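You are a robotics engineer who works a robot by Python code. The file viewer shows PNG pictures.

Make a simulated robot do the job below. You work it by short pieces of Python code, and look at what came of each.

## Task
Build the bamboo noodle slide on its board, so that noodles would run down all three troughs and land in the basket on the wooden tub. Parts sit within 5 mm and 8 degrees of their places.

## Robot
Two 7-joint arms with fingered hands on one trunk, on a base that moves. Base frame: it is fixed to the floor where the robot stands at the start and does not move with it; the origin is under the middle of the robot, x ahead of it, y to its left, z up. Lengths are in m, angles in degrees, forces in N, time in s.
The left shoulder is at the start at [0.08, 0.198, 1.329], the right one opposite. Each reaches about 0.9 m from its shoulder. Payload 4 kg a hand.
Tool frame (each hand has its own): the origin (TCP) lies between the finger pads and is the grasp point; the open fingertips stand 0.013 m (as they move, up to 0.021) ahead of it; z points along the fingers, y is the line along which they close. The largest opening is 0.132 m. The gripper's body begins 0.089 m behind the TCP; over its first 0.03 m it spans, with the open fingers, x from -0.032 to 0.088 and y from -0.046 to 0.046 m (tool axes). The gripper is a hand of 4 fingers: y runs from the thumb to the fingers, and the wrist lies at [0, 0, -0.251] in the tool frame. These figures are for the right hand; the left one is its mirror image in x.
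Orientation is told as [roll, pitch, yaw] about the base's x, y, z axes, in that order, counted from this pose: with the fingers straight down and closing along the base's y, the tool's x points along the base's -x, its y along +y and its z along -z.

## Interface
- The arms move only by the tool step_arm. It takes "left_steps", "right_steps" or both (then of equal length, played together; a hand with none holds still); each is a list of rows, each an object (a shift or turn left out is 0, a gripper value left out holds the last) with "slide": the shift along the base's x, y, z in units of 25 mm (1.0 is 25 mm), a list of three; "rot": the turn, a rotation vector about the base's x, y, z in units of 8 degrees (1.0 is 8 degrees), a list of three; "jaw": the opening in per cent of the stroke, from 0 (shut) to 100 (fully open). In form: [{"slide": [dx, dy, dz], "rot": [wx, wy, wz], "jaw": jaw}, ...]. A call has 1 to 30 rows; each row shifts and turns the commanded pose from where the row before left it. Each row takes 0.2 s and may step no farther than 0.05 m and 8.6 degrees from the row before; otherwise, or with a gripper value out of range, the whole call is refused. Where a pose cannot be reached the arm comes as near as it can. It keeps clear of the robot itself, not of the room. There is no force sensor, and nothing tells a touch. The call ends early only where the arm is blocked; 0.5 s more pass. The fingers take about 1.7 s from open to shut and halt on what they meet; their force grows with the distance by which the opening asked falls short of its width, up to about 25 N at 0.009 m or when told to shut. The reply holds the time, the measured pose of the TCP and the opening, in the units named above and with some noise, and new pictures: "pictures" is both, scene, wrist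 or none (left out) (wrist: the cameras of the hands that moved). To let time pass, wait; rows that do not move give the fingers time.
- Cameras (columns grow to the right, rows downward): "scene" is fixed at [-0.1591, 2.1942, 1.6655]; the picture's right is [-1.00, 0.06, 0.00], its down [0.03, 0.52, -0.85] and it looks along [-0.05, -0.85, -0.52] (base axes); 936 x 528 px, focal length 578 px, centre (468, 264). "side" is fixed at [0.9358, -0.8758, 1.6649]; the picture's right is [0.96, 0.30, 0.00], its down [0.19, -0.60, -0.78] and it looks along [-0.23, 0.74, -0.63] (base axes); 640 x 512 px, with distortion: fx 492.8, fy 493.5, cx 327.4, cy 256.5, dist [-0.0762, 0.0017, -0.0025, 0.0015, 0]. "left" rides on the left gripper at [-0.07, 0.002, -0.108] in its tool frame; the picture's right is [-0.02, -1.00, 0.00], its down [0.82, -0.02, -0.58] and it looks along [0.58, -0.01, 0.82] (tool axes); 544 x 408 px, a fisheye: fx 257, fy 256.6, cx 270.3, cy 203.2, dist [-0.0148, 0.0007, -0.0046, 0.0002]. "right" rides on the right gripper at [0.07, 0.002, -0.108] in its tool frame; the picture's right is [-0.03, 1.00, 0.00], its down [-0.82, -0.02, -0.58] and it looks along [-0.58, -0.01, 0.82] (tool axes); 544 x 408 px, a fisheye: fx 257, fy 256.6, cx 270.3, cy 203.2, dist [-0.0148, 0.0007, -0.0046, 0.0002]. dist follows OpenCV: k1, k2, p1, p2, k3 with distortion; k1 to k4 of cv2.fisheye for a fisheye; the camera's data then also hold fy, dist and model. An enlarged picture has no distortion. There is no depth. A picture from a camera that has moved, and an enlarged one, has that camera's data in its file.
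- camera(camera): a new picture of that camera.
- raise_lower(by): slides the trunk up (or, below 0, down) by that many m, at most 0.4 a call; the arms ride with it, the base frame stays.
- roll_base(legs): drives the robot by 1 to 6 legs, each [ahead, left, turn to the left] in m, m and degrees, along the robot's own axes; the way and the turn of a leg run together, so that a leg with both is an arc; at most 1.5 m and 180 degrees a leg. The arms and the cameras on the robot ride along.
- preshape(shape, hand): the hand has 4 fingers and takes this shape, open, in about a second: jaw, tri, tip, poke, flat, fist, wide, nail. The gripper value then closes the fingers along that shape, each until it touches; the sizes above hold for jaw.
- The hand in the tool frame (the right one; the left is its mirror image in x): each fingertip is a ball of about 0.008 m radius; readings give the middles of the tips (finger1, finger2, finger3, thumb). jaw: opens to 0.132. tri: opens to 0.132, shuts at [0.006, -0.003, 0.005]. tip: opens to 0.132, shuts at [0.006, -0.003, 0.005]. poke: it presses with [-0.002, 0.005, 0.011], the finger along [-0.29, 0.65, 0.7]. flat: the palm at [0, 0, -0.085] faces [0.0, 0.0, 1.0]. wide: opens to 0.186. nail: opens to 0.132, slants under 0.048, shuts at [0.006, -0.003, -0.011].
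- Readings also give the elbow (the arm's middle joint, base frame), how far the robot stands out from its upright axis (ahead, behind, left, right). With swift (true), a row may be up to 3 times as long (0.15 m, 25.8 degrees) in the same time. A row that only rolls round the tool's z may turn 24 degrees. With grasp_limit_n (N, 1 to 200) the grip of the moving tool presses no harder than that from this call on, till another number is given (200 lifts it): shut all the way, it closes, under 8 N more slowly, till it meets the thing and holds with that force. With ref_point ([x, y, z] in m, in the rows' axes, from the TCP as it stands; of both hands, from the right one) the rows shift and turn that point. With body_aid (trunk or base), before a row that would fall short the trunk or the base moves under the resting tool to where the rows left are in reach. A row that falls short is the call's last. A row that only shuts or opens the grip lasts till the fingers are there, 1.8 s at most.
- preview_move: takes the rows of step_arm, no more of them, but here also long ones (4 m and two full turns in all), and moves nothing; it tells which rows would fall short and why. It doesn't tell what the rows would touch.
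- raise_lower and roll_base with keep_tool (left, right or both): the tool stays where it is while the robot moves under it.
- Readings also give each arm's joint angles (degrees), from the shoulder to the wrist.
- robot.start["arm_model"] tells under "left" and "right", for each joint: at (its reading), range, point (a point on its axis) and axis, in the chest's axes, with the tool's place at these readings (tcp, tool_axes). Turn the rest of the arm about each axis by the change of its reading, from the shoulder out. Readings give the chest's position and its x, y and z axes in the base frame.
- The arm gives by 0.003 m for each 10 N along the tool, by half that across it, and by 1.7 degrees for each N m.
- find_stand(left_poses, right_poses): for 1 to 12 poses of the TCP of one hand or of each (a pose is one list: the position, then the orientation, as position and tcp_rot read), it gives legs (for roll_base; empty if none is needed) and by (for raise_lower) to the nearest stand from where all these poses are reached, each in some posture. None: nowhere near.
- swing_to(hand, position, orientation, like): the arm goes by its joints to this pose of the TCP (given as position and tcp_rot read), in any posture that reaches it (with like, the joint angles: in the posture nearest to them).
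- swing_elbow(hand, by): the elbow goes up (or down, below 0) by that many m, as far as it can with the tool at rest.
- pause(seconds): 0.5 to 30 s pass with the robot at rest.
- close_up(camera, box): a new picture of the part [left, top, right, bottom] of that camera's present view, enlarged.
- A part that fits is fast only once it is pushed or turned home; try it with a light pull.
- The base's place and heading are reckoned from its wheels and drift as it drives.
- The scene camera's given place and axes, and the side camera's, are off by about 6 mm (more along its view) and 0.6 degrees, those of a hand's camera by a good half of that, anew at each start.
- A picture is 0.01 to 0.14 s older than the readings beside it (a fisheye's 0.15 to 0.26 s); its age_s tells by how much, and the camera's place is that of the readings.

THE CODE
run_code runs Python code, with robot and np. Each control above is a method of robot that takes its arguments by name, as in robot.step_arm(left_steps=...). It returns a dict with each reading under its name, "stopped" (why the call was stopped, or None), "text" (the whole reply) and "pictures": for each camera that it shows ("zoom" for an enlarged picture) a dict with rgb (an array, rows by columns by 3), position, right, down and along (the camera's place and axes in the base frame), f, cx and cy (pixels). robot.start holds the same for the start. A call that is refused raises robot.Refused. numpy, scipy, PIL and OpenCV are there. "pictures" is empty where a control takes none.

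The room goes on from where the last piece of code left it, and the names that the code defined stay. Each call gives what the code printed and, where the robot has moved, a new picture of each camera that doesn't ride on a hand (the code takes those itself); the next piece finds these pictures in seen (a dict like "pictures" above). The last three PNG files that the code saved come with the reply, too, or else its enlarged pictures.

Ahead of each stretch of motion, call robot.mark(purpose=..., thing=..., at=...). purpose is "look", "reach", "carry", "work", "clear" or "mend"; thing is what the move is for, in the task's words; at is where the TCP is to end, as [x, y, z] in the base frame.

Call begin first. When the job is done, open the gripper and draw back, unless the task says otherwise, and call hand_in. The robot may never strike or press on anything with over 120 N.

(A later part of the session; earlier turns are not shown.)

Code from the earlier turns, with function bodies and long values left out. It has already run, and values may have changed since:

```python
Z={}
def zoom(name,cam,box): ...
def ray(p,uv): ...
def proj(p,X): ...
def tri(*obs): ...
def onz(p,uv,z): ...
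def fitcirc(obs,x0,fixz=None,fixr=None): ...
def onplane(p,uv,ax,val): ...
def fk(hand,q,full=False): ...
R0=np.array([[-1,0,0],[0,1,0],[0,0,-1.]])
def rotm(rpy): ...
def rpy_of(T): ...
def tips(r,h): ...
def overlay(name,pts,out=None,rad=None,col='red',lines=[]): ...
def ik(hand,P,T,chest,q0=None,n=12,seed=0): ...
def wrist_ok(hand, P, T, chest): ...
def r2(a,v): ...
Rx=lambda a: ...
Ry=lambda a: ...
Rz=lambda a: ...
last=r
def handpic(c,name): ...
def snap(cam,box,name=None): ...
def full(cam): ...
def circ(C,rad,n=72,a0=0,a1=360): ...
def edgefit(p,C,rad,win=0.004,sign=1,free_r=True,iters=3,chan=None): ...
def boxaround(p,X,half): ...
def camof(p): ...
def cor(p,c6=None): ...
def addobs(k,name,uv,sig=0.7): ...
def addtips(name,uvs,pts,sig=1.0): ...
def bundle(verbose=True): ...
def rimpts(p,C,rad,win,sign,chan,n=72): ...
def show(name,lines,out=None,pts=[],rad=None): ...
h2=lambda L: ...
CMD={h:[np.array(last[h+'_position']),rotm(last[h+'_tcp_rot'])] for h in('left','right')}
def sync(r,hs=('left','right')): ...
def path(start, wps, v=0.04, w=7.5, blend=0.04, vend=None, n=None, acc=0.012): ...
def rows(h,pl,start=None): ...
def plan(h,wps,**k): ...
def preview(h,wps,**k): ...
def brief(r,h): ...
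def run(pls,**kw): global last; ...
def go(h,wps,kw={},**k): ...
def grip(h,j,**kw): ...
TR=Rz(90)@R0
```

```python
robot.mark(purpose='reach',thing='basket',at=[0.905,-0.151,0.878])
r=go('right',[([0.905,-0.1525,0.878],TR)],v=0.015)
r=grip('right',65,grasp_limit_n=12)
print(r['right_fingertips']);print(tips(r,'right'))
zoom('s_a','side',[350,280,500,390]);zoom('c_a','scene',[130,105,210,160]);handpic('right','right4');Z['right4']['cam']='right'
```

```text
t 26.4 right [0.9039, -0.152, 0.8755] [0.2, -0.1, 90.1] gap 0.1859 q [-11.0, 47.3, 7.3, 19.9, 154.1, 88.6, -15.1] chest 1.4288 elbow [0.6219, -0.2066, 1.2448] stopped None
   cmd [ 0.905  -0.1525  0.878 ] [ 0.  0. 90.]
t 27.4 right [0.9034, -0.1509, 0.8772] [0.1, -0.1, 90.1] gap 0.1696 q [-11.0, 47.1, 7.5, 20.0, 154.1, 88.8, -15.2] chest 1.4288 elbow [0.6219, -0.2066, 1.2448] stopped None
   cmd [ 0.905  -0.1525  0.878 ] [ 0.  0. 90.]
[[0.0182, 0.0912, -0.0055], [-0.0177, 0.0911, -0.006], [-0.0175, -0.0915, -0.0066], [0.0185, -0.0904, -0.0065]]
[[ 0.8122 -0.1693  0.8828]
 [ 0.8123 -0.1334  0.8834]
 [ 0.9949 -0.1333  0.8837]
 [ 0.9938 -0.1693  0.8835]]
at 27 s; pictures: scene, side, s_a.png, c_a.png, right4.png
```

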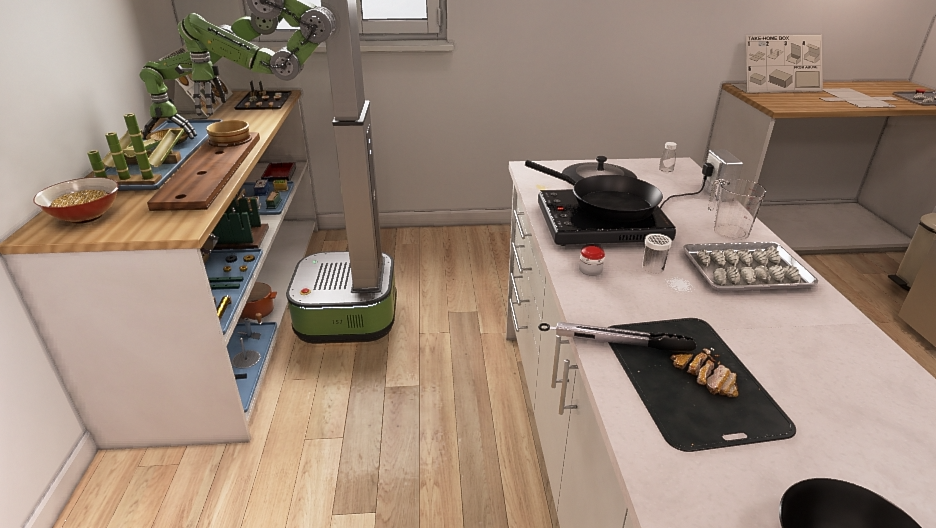

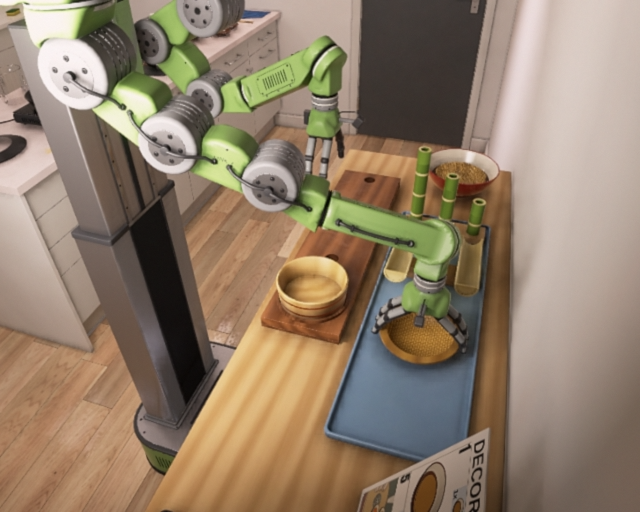

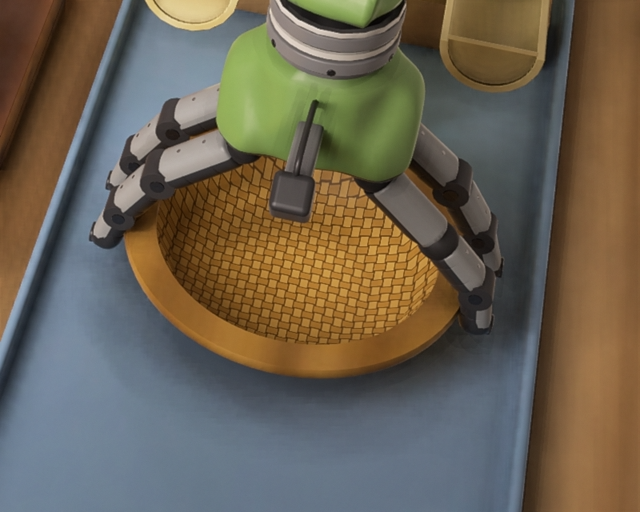

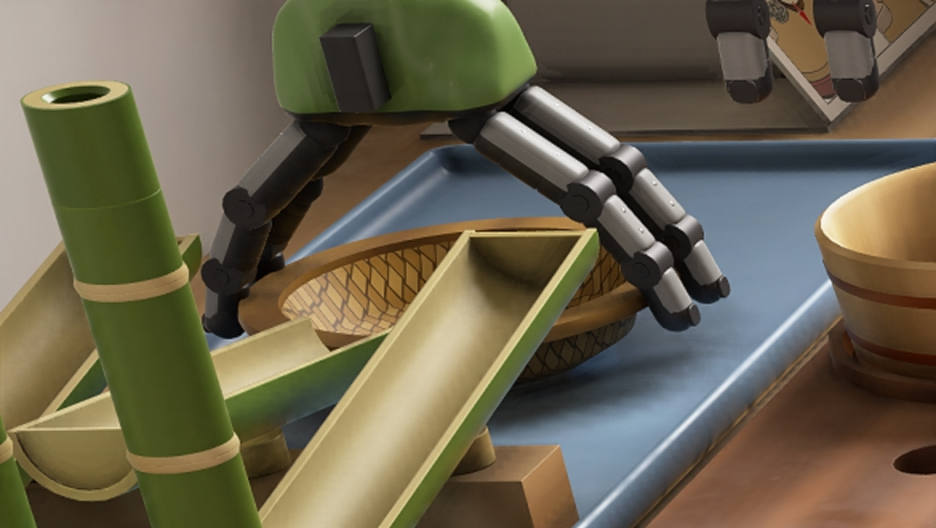

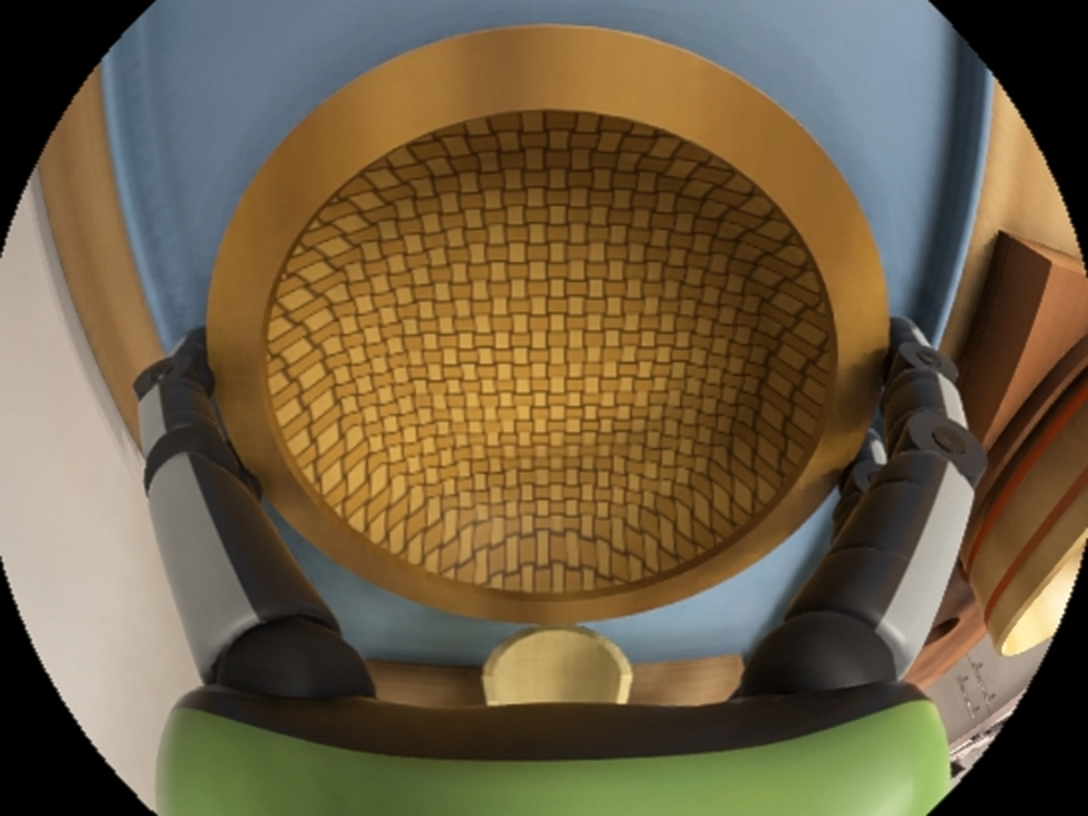

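```python
robot.mark(purpose='carry',thing='basket',at=[0.6522,-0.1095,0.927])
r=go('right',[([0.903,-0.160,0.985],TR),([0.6527,-0.1100,0.985],TR),([0.6527,-0.1100,0.942],TR)],blend=0.03,v=0.032)
print(r['right_fingertips'])
zoom('s_a','side',[245,220,385,345]);zoom('c_a','scene',[190,100,280,160]);handpic('right','right4');Z['right4']['cam']='right'
```

```text
t 30.8 right [0.6514, -0.1104, 0.9414] [0.2, -0.1, 90.1] gap 0.1669 q [-26.1, -32.9, 66.6, 67.1, 135.9, 125.6, -18.1] chest 1.4321 elbow [0.3744, -0.2464, 1.1687] stopped None
   cmd [ 0.6527 -0.11    0.942 ] [ 0.  0. 90.]
[[0.0182, 0.0912, -0.0055], [-0.0177, 0.0911, -0.006], [-0.0184, -0.0923, -0.0063], [0.0198, -0.0894, -0.0062]]
at 31 s; pictures: scene, side, s_a.png, c_a.png, right4.png
```

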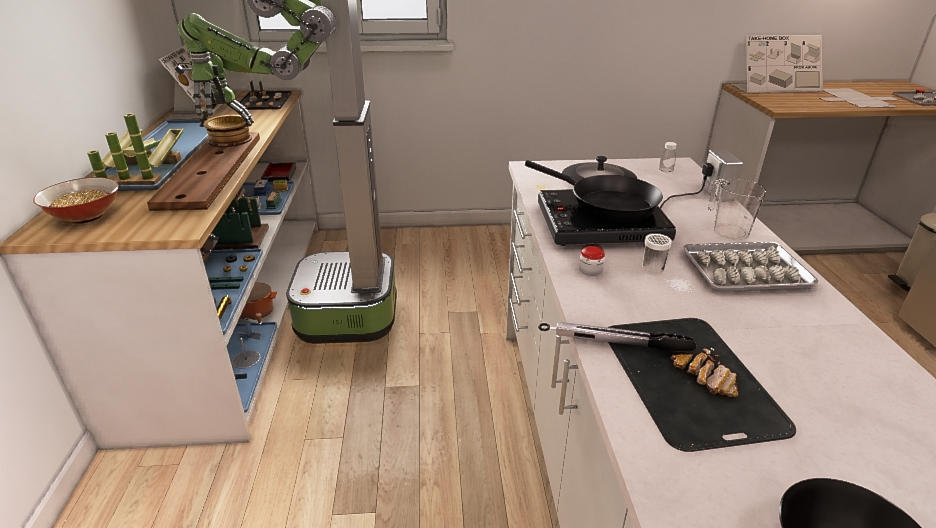

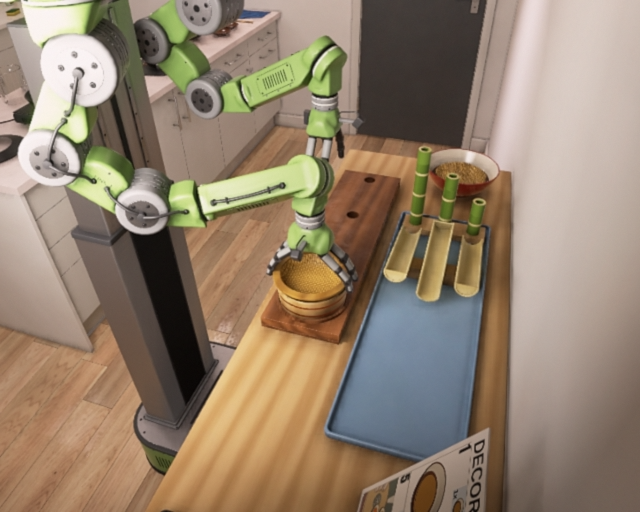

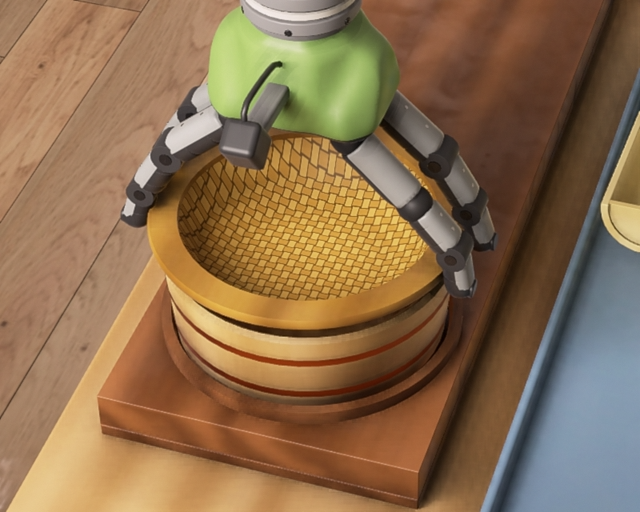

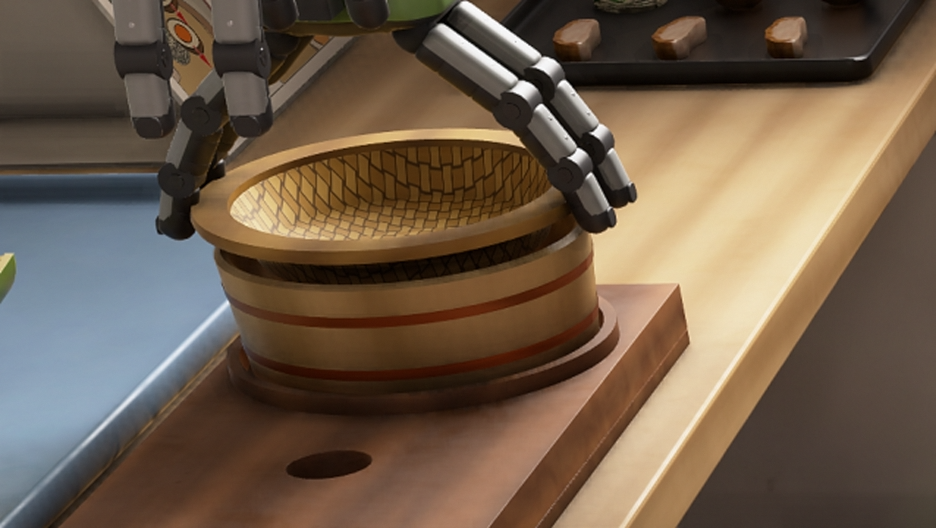

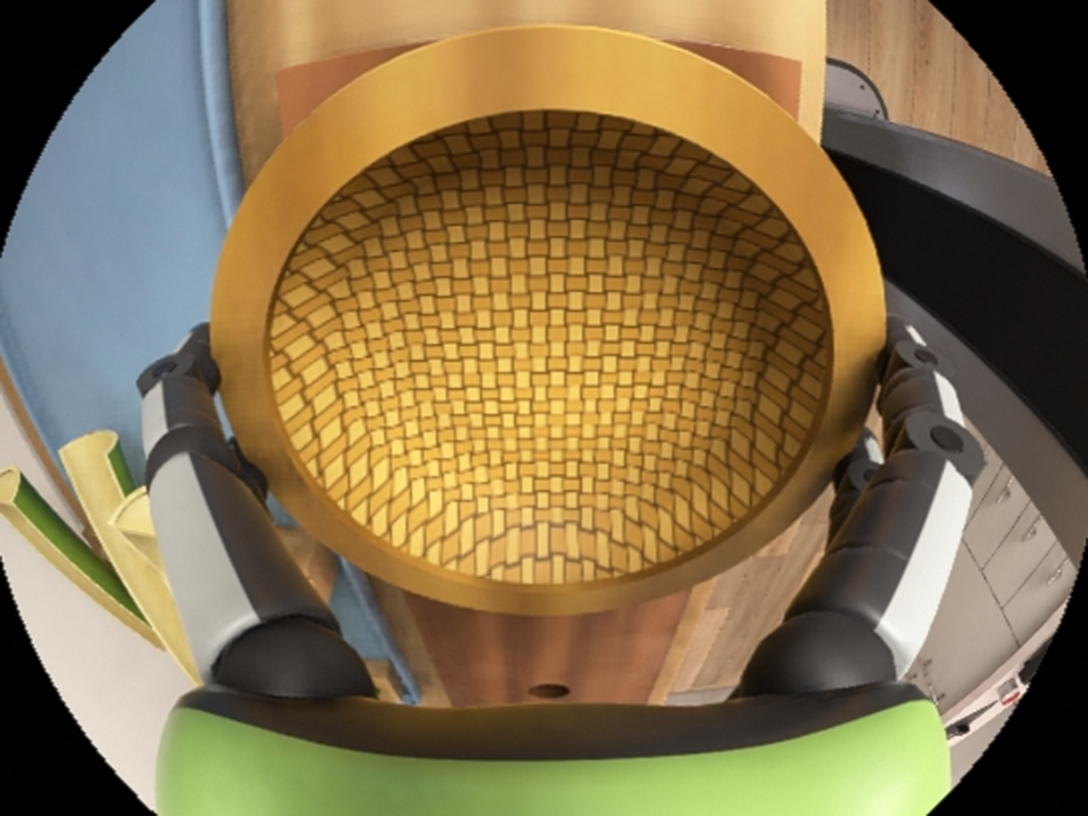

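```python
robot.mark(purpose='carry',thing='basket',at=[0.6527,-0.1092,0.928])
r=go('right',[([0.6530,-0.1090,0.9285],TR)],v=0.008,vend=0.003)
robot.mark(purpose='clear',thing='basket',at=[0.64,-0.30,1.10])
r=grip('right',100)
preview('right',[([0.653,-0.109,1.00],TR),([0.66,-0.32,1.10],TR)])
r=go('right',[([0.653,-0.109,1.00],TR),([0.66,-0.32,1.10],TR)],blend=0.035)
zoom('s_a','side',[255,235,375,335]);zoom('c_a','scene',[190,105,280,155])
```

```text
t 32.2 right [0.6525, -0.1096, 0.9273] [0.1, -0.2, 90.1] gap 0.1669 q [-26.2, -31.7, 64.0, 66.7, 137.6, 122.9, -16.3] chest 1.4321 elbow [0.3758, -0.2457, 1.1667] stopped None
   cmd [ 0.653  -0.109   0.9285] [ 0.  0. 90.]
t 33.4 right [0.6524, -0.1094, 0.9269] [0.1, -0.1, 90.1] gap 0.1859 q [-26.3, -31.6, 63.9, 66.8, 137.6, 122.8, -16.2] chest 1.4321 elbow [0.3758, -0.2457, 1.1667] stopped None
   cmd [ 0.653  -0.109   0.9285] [ 0.  0. 90.]
11 right hand would fall short: row 10, 11 (row 10: the arm would meet the robot's body; short by 0.016 m and 0.0 degrees; no clear posture reaches the last pose from here; it does with the base 0.0 m ahead and 0.1 to the left; it does with the tool turned by [0.0, -15.0, 0.0] degrees about the base axes; with body_aid the robot looks for a place from which the rows are in reach)
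right fingertips at the last pose, as now bent (base frame): [[0.557, -0.339, 1.112], [0.556, -0.303, 1.112], [0.761, -0.303, 1.112], [0.759, -0.34, 1.112]]
t 35.6 right [0.6579, -0.2965, 1.0871] [0.1, -0.2, 90.0] gap 0.1858 q [6.7, -48.1, 95.7, 69.3, 110.0, 159.7, -76.9] chest 1.4316 elbow [0.3728, -0.2619, 1.2318] stopped None
   cmd [ 0.66 -0.32  1.1 ] [ 0.  0. 90.]
at 36 s; pictures: scene, side, s_a.png, c_a.png
```

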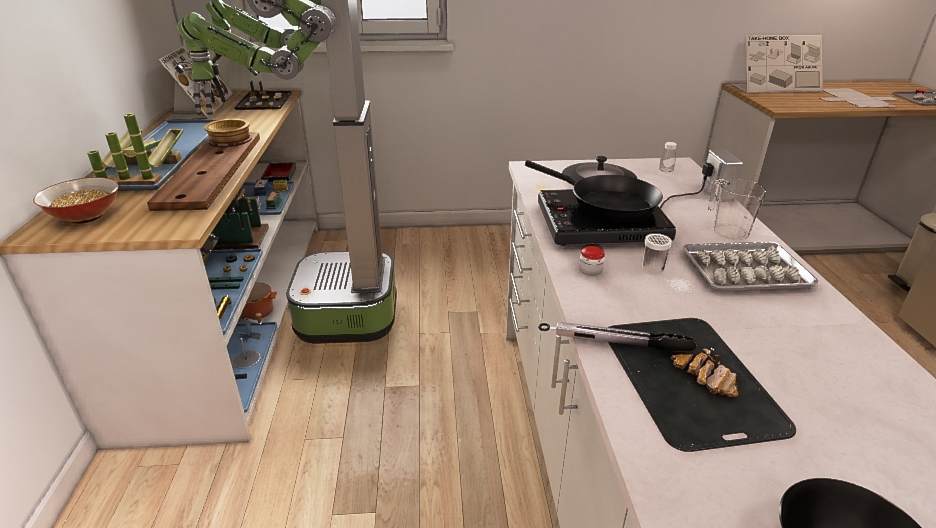

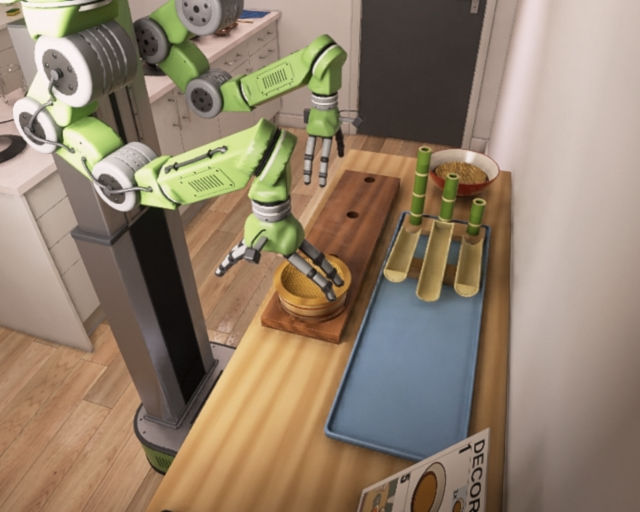

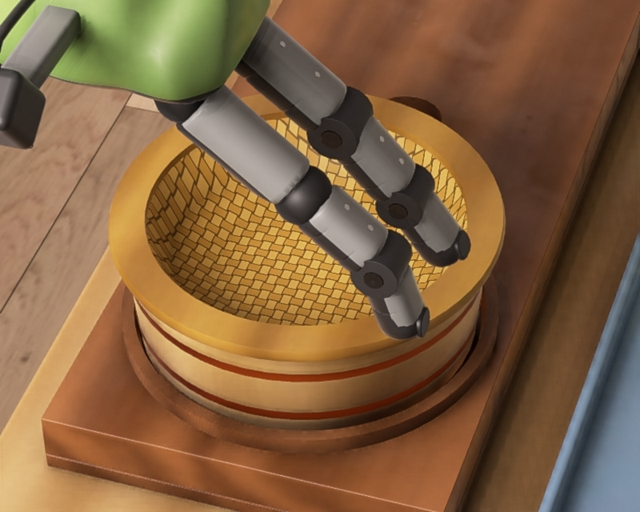

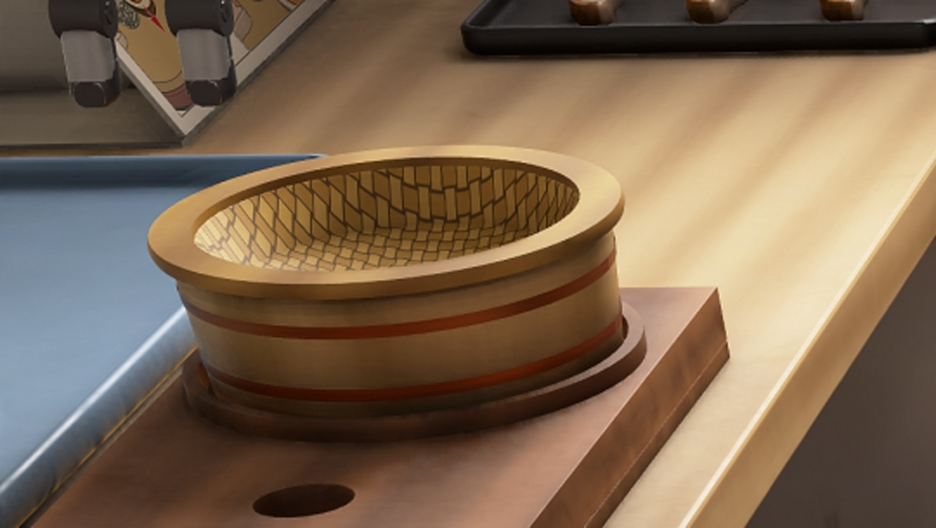

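```python
sync(last,('right',))
print('basket',fitcirc([(cor('c_a'),[(148,240),(625,196),(440,145),(330,284),(540,250),(250,176)]),(cor('s_a'),[(109,222),(505,235),(300,347),(160,128),(170,318),(440,125)])],[0.652,-0.109,0.942,0.086]))
TL=Rz(90)@R0
def qs(h,r=None):
    r=r or last;return np.array(r[h+'_joint angles'])
print(last['left_position'],CMD['left'][0]);
r=preview('left',[([0.725,0.185,1.105],Rz(45)@R0,70),([0.79,0.24,1.14],Rz(80)@R0,48),([0.8268,0.261,1.14],TL,45),([0.8268,0.261,1.118],TL)])
r=preview('left',[([0.725,0.185,1.105],Rz(45)@R0,70),([0.8268,0.261,1.14],TL,45),([0.8268,0.261,1.065],TL),([0.8268,0.261,1.11],TL),([0.74,0.33,1.11],TL),([0.653,0.436,1.11],TL),([0.653,0.436,1.06],TL),([0.653,0.436,1.12],TL),([0.75,0.36,1.12],TL)])
zoom('s_po2','side',[395,135,510,245]);
```

```text
basket (array([ 0.6511, -0.1076,  0.9429,  0.0853]), array([-0.9, -0.1, -0.4,  0.6,  1.5,  2.5,  1. , -3.7,  2.8, -4. , -0.9,  5.3]))
[0.6074, 0.1237, 1.0867] [0.6085 0.1239 1.0847]
16 every row is in reach
left fingertips at the last pose, as now bent (base frame): [[0.751, 0.279, 1.114], [0.751, 0.243, 1.114], [0.899, 0.243, 1.114], [0.899, 0.279, 1.114]]
30 every row is in reach
left fingertips at the last pose, as now bent (base frame): [[0.674, 0.378, 1.116], [0.674, 0.342, 1.116], [0.822, 0.342, 1.116], [0.822, 0.378, 1.116]]
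at 36 s; pictures: scene, side, s_po2.png
```

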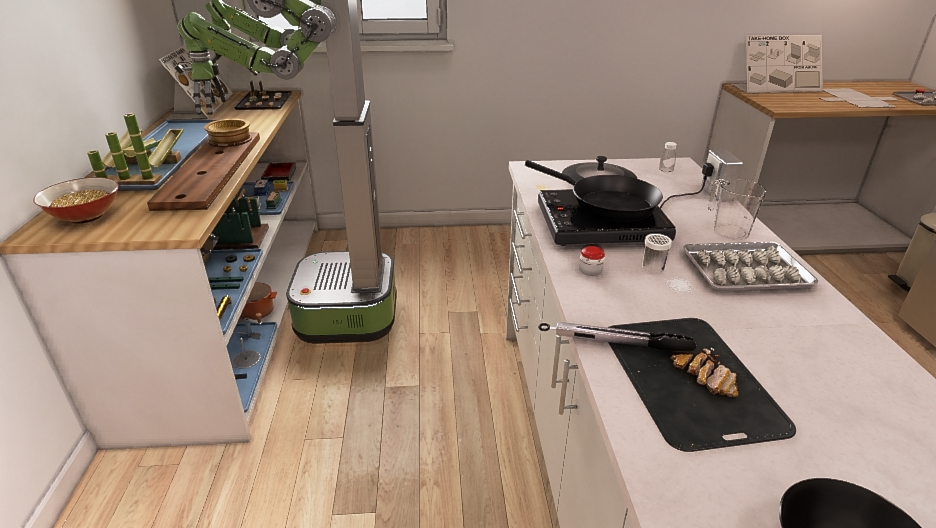

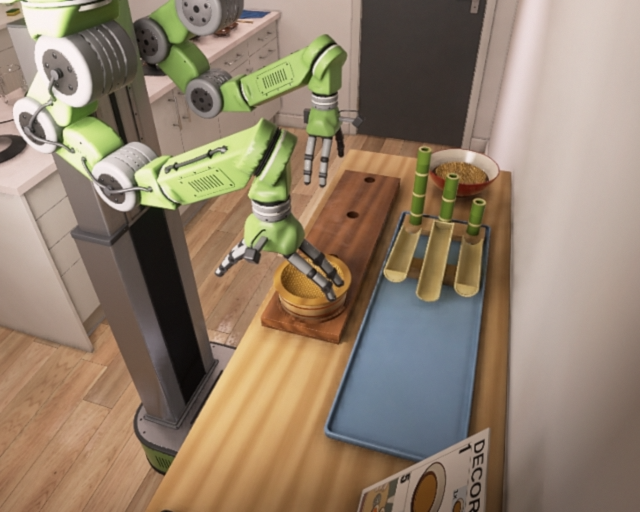

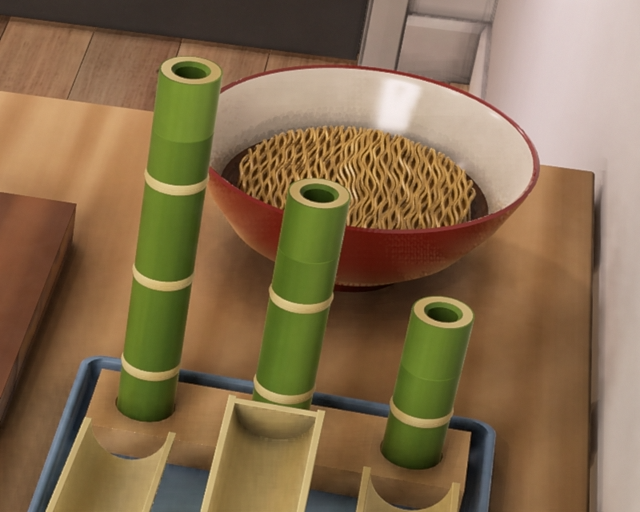

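```python
CMD['left'][0]=CMD['left'][0]+[-0.0015,0,0.0012]
robot.mark(purpose='reach',thing='tall bamboo post',at=[0.8268,0.261,1.066])
r=go('left',[([0.725,0.185,1.105],Rz(45)@R0,70),([0.79,0.24,1.14],Rz(80)@R0,48),([0.8268,0.261,1.14],TL,45),([0.8268,0.261,1.118],TL)])
print(r['left_fingertips'])
zoom('s_a','side',[385,85,485,190]);zoom('c_a','scene',[85,70,175,145]);handpic('left','left2');Z['left2']['cam']='left'
```

```text
t 39.8 left [0.8253, 0.2617, 1.1191] [0.0, 0.0, 90.1] gap 0.0597 q [14.8, 9.2, 72.7, 32.1, 117.4, 151.0, -77.6] chest 1.4326 elbow [0.5391, 0.1872, 1.2812] stopped None
   cmd [0.8268 0.261  1.118 ] [ 0.  0. 90.]
[[-0.018, 0.0382, 0.0049], [0.0181, 0.0368, 0.0046], [0.0176, -0.0377, 0.005], [-0.018, -0.0383, 0.0047]]
at 40 s; pictures: scene, side, s_a.png, c_a.png, left2.png
```

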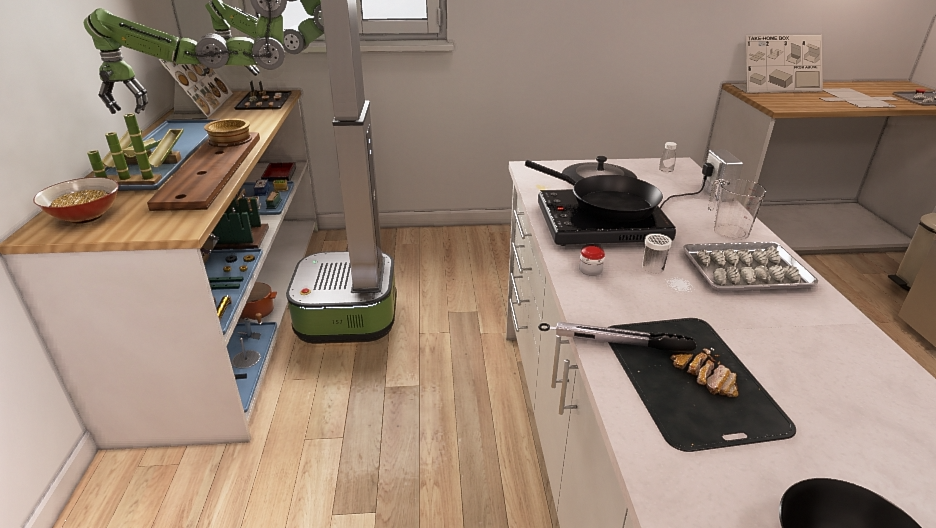

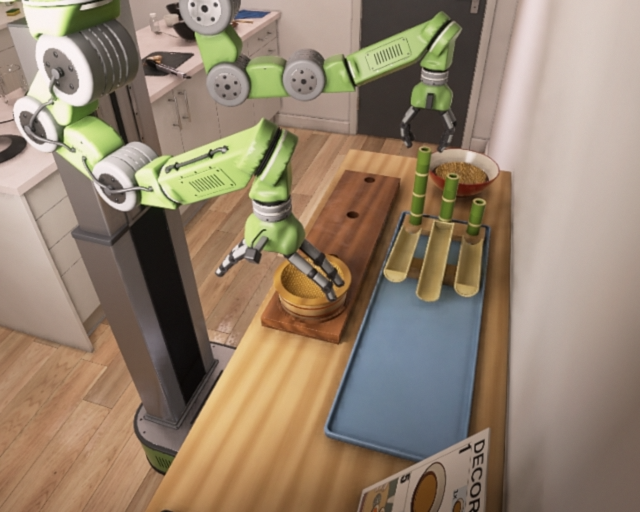

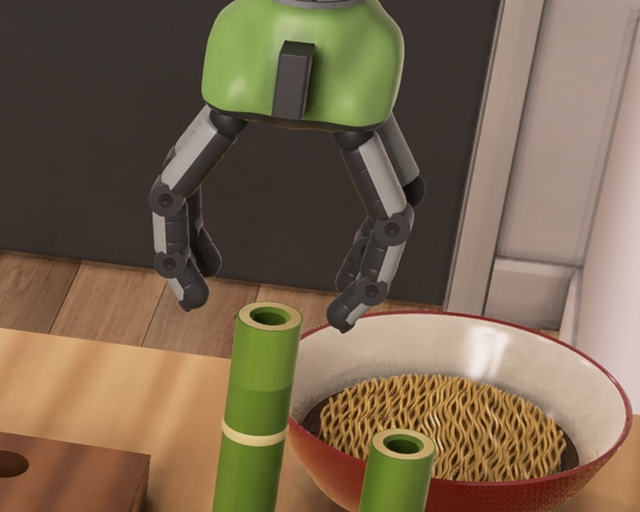

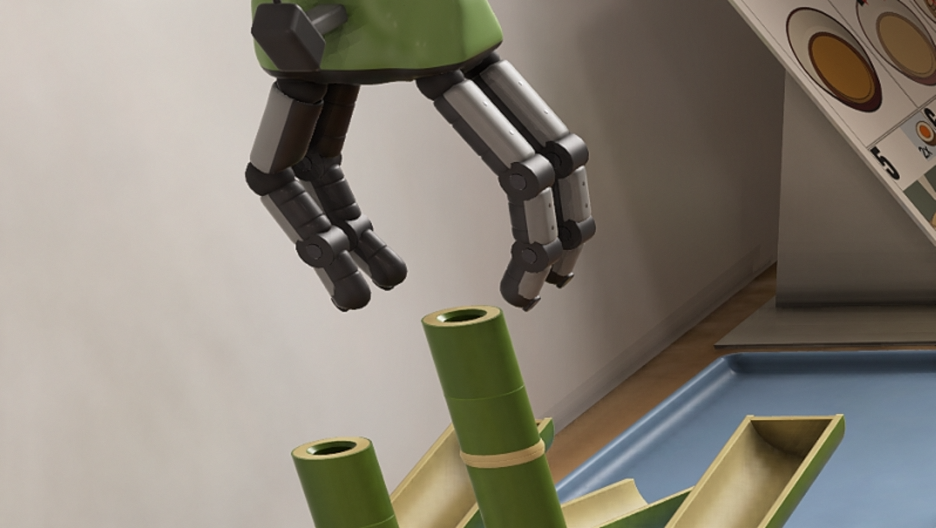

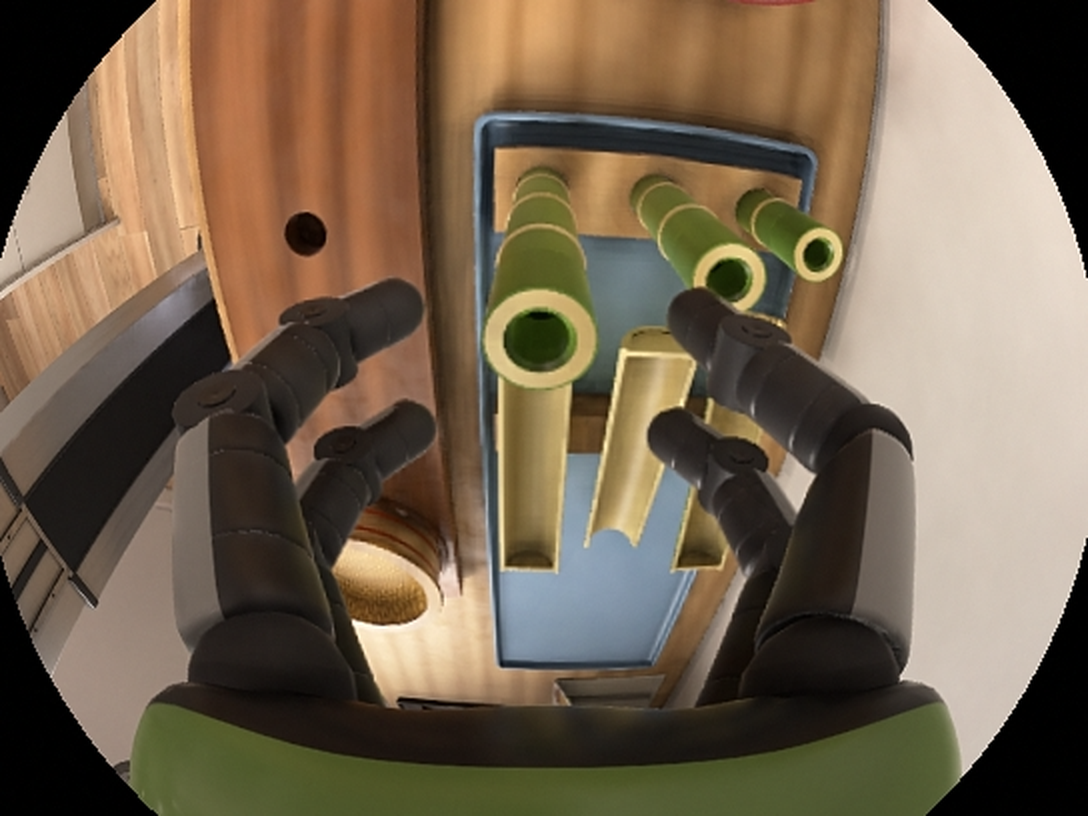

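```python
def addh(k,name,uv2,sig=0.7):addobs(k,name,np.array(uv2)/2,sig)
addh('p1','left2',(540.5,337),0.3);addh('p2','left2',(729,276),0.5);addh('p3','left2',(818,253),0.7);addh('h2','left2',(305.5,233),0.7)
addh('tA_hi_nx','left2',(502,572),1.2);addh('tA_hi_px','left2',(559,573),1.2);addh('tC_hi_nx','left2',(672,571),1.2);addh('tB_lo_px','left2',(636,548),1.2)
tl=tips(last,'left')
addtips('left2',np.array([(397,305),(412,424),(694,315),(670,432)])/2,tl,0.6)
addtips('s_a',[(194,293),(207,264),(343,314),(350,279)],tl,0.7)
addtips('c_a',[(350,290),(388,270),(521,287)],tl,0.7)
addobs('p1','s_a',(269.5,316),0.5);addobs('p1','c_a',(461,317),0.5);addobs('p2','s_a',(402.5,442),0.5);addobs('p2','c_a',(331,447),0.5)
bundle()
```

```text
side [-2.91   -1.9035  4.7769] [-0.164  -0.4147 -0.0483]
scene [ 6.9186 -0.638  14.3295] [ 0.1654  0.0418 -0.3531]
left [ 1.0547 -0.2592 -0.0565] [ 0.0719 -0.0324 -0.6196]
right [-4.554  -0.8051 -1.531 ] [-0.5173  0.2182 -0.4857]
bd_ny_nx [ 0.5642 -0.2031  0.8818]
bd_ny_px [ 0.742  -0.2026  0.8819]
bd_py_nx [0.5629 0.4744 0.882 ]
bd_py_px [0.7409 0.476  0.8818]
h1 [0.6515 0.4356 0.8819]
h2 [0.6519 0.2355 0.8819]
h3 [0.6525 0.0355 0.882 ]
p1 [0.8249 0.2627 1.0967]
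p2 [0.9022 0.2632 1.0351]
p3 [0.9801 0.2616 0.9725]
tA_hi_nx [ 0.7987 -0.0471  0.9499]
tA_hi_px [ 0.8501 -0.0475  0.9499]
tA_lo_nx [0.8003 0.1895 0.9121]
tB_hi_px [0.9275 0.1798 0.9496]
tB_lo_px [ 0.9263 -0.058   0.9116]
tC_hi_nx [ 0.9541 -0.0472  0.9493]
tC_lo_px [1.0043 0.1876 0.9116]
[('h2', 'left', np.float64(0.4)), ('bd_py_px', 'left', np.float64(1.2)), ('p3', 'right', np.float64(1.9)), ('tB_lo_px', 'side', np.float64(1.1)), ('tB_lo_px', 'scene', np.float64(1.4)), ('K3', 'side', np.float64(1.8)), ('K7', 'scene', np.float64(1.7)), ('K10', 'scene', np.float64(1.6)), ('K11', 'scene', np.float64(1.8)), ('K12', 'left', np.float64(1.2)), ('K14', 'left', np.float64(1.1)), ('K15', 'left', np.float64(2.4)), ('K17', 'right', np.float64(1.1)), ('K18', 'right', np.float64(1.2)), ('p1', 'left', np.float64(0.7)), ('p2', 'left', np.float64(1.1)), ('p3', 'left', np.float64(1.1)), ('h2', 'left', np.float64(1.2)), ('K20', 'left', np.float64(1.6)), ('K22', 'left', np.float64(1.9)), ('K23', 'left', np.float64(1.6)), ('K24', 'side', np.float64(1.6)), ('K25', 'side', np.float64(1.7)), ('K26', 'side', np.float64(1.6)), ('K27', 'side', np.float64(1.9)), ('K28', 'scene', np.float64(1.0)), ('K29', 'scene', np.float64(1.4)), ('p1', 'scene', np.float64(0.8)), ('p2', 'scene', np.float64(0.8))]
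at 40 s; pictures: none, as the robot has not moved
```

```python
p=cor('left2');tp=np.array([onz(p,np.array(u)/2,1.1142) for u in [(397,305),(412,424),(694,315),(670,432)]]);print(tp,tp.mean(0));print(tl,tl.mean(0))
print('post',onz(p,np.array((540.5,337))/2,1.0962), np.linalg.norm(onz(p,np.array((484.5,337))/2,1.0962)-onz(p,np.array((597,337))/2,1.0962)))
a=tri((cor('s_a'),(194,293)),(cor('c_a'),(560,268)));b=tri((cor('s_a'),(207,264)),(cor('c_a'),(521,287)));c=tri((cor('s_a'),(343,314)),(cor('c_a'),(388,270)));d=tri((cor('s_a'),(350,279)),(cor('c_a'),(350,290)))
print(a,b,c,d,np.mean([a[0],b[0],c[0],d[0]],0));print(tri((cor('s_a'),(269.5,316)),(cor('c_a'),(461,317))))
```

```text
[[0.7887 0.2798 1.1142]
 [0.7888 0.2433 1.1142]
 [0.8616 0.2798 1.1142]
 [0.8617 0.2433 1.1142]] [0.8252 0.2615 1.1142]
[[0.7871 0.2796 1.1142]
 [0.7885 0.2435 1.1145]
 [0.863  0.2442 1.1141]
 [0.8636 0.2798 1.1144]] [0.8255 0.2618 1.1143]
post [0.8242 0.2623 1.0962] 0.03221172514728271
(array([0.7865, 0.2419, 1.1132]), [0.0012458482788917041, 0.0012458482788917718]) (array([0.7882, 0.2764, 1.1141]), [9.222296168469695e-05, 9.222296168485008e-05]) (array([0.8629, 0.2425, 1.113 ]), [0.00025021286773295194, 0.0002502128677328223]) (array([0.8618, 0.2803, 1.1145]), [0.00026622548234767036, 0.00026622548234733534]) [0.8249 0.2603 1.1137]
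(array([0.8253, 0.2631, 1.0965]), [0.000277894669140352, 0.0002778946691402959])
at 40 s; pictures: none, as the robot has not moved
```

```python
robot.mark(purpose='reach',thing='tall bamboo post',at=[0.826,0.262,1.068])
r=go('left',[([0.8265,0.2622,1.068],TL,35)],v=0.02)
r=grip('left',0,grasp_limit_n=14)
print(r['left_fingertips'])
zoom('s_a','side',[375,105,505,235]);zoom('c_a','scene',[70,80,220,195]);handpic('left','left3');Z['left3']['cam']='left'
```

```text
t 41.1 left [0.8254, 0.2629, 1.0677] [0.1, 0.1, 90.1] gap 0.0462 q [15.0, 8.0, 63.1, 39.4, 123.6, 143.3, -71.4] chest 1.4326 elbow [0.5356, 0.1818, 1.2474] stopped None
   cmd [0.8265 0.2622 1.068 ] [ 0.  0. 90.]
t 42.9 left [0.8265, 0.2616, 1.0678] [0.1, 0.1, 90.1] gap 0.0135 q [15.0, 8.0, 63.1, 39.4, 123.6, 143.2, -71.4] chest 1.4326 elbow [0.5346, 0.1842, 1.2425] stopped None
   cmd [0.8265 0.2622 1.068 ] [ 0.  0. 90.]
[[-0.018, 0.0126, 0.0034], [0.0181, 0.0117, 0.0039], [0.0174, -0.0122, 0.004], [-0.0185, -0.0118, 0.0037]]
at 43 s; pictures: scene, side, s_a.png, c_a.png, left3.png
```

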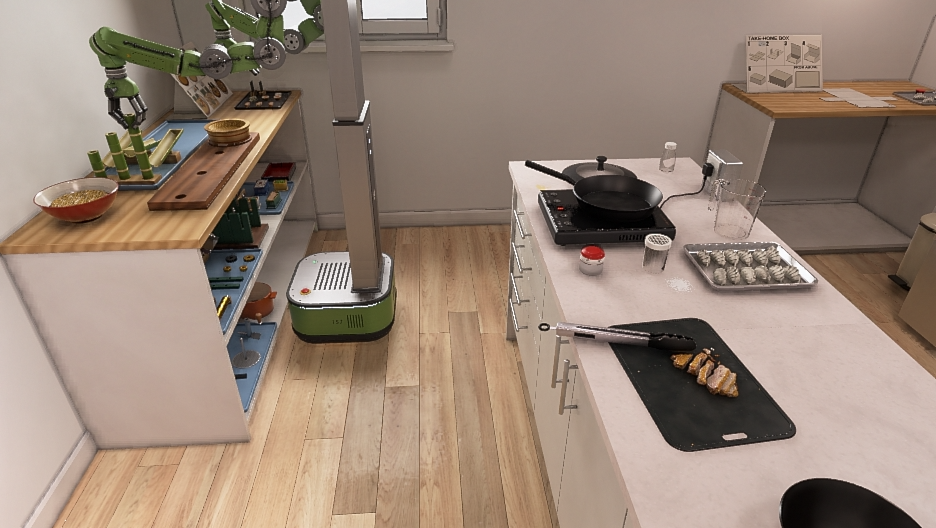

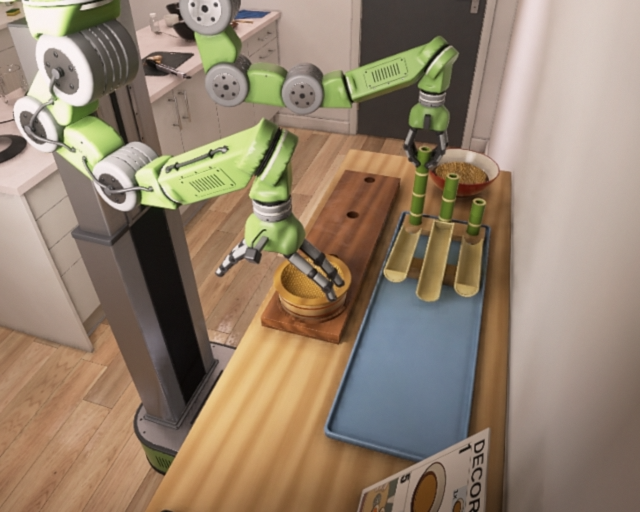

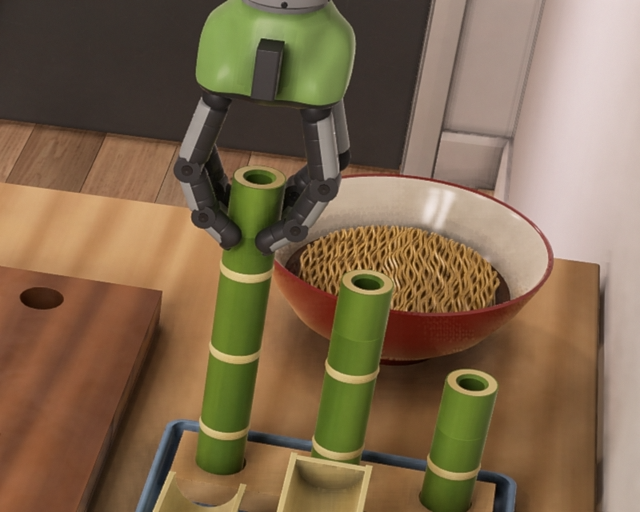

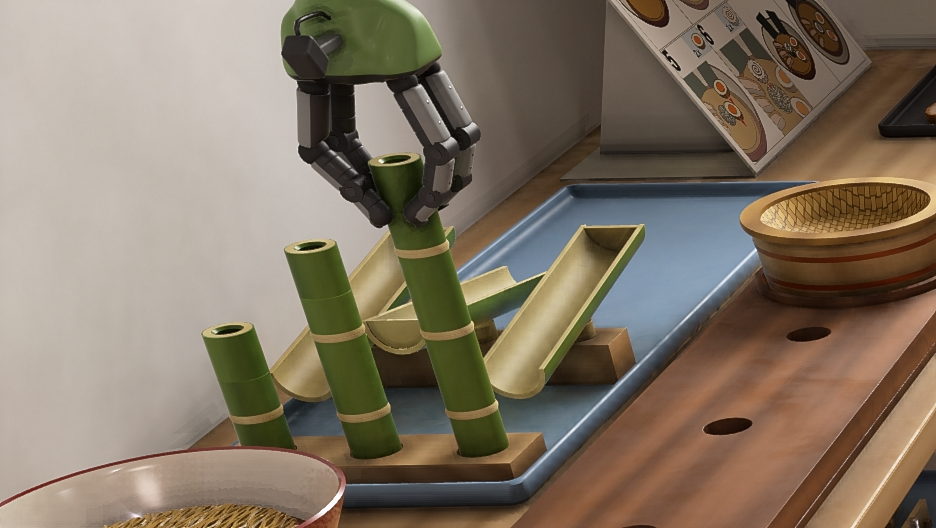

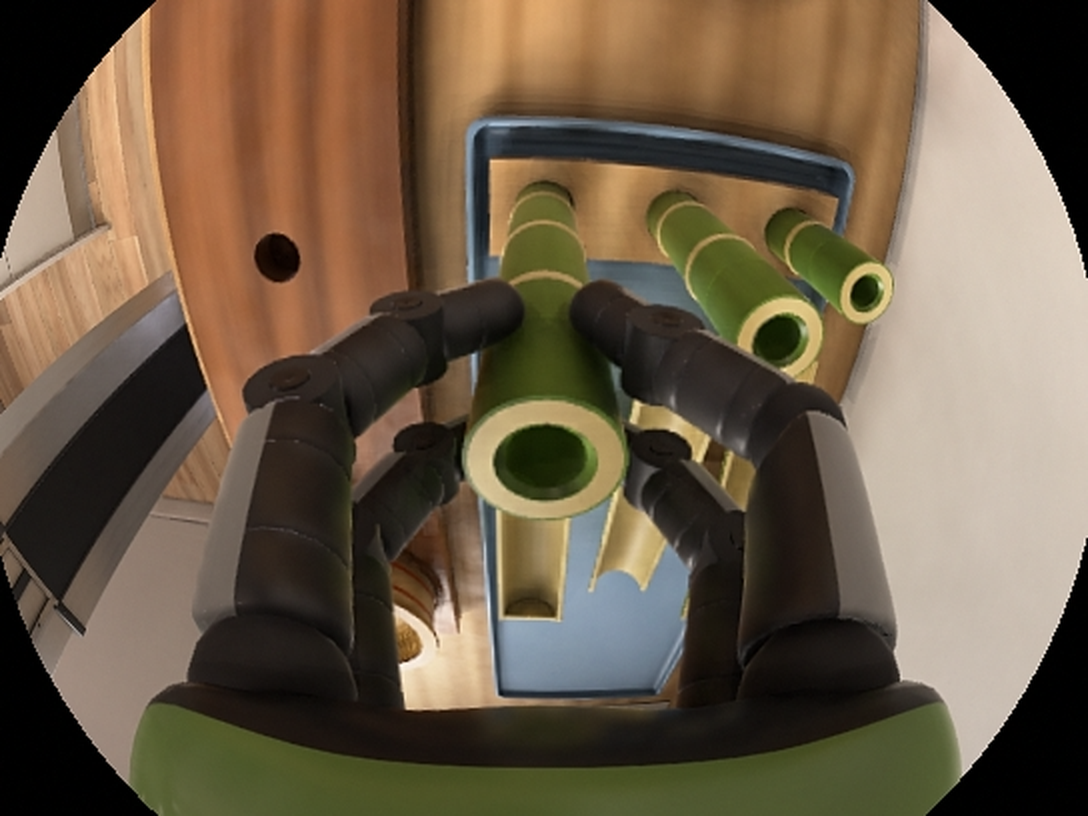

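```python
robot.mark(purpose='carry',thing='tall bamboo post',at=[0.652,0.4356,1.07])
wp=[([0.8265,0.2622,1.118],TL),([0.6522,0.4354,1.118],TL),([0.6522,0.4354,1.099],TL)]
r=preview('left',wp,blend=0.02,v=0.03)
if 'every row' in r['text']:
    r=go('left',wp,blend=0.02,v=0.03,acc=0.008)
    print(r['left_fingertips'])
    zoom('s_a','side',[335,90,425,195]);zoom('c_a','scene',[120,120,230,215]);handpic('left','left3');Z['left3']['cam']='left'
```

```text
13 every row is in reach
left fingertips at the last pose, as now bent (base frame): [[0.64, 0.453, 1.094], [0.64, 0.417, 1.094], [0.664, 0.417, 1.094], [0.664, 0.454, 1.094]]
t 46.2 left [0.6506, 0.4372, 1.0992] [0.0, 0.1, 90.0] gap 0.0122 q [45.0, -12.6, 88.2, 38.9, 116.2, 152.4, -108.9] chest 1.4283 elbow [0.4448, 0.2309, 1.2579] stopped None
   cmd [0.6522 0.4354 1.099 ] [ 0.  0. 90.]
[[-0.018, 0.0126, 0.0034], [0.018, 0.01, 0.0042], [0.0174, -0.0122, 0.004], [-0.0194, -0.0105, 0.0043]]
at 46 s; pictures: scene, side, s_a.png, c_a.png, left3.png
```

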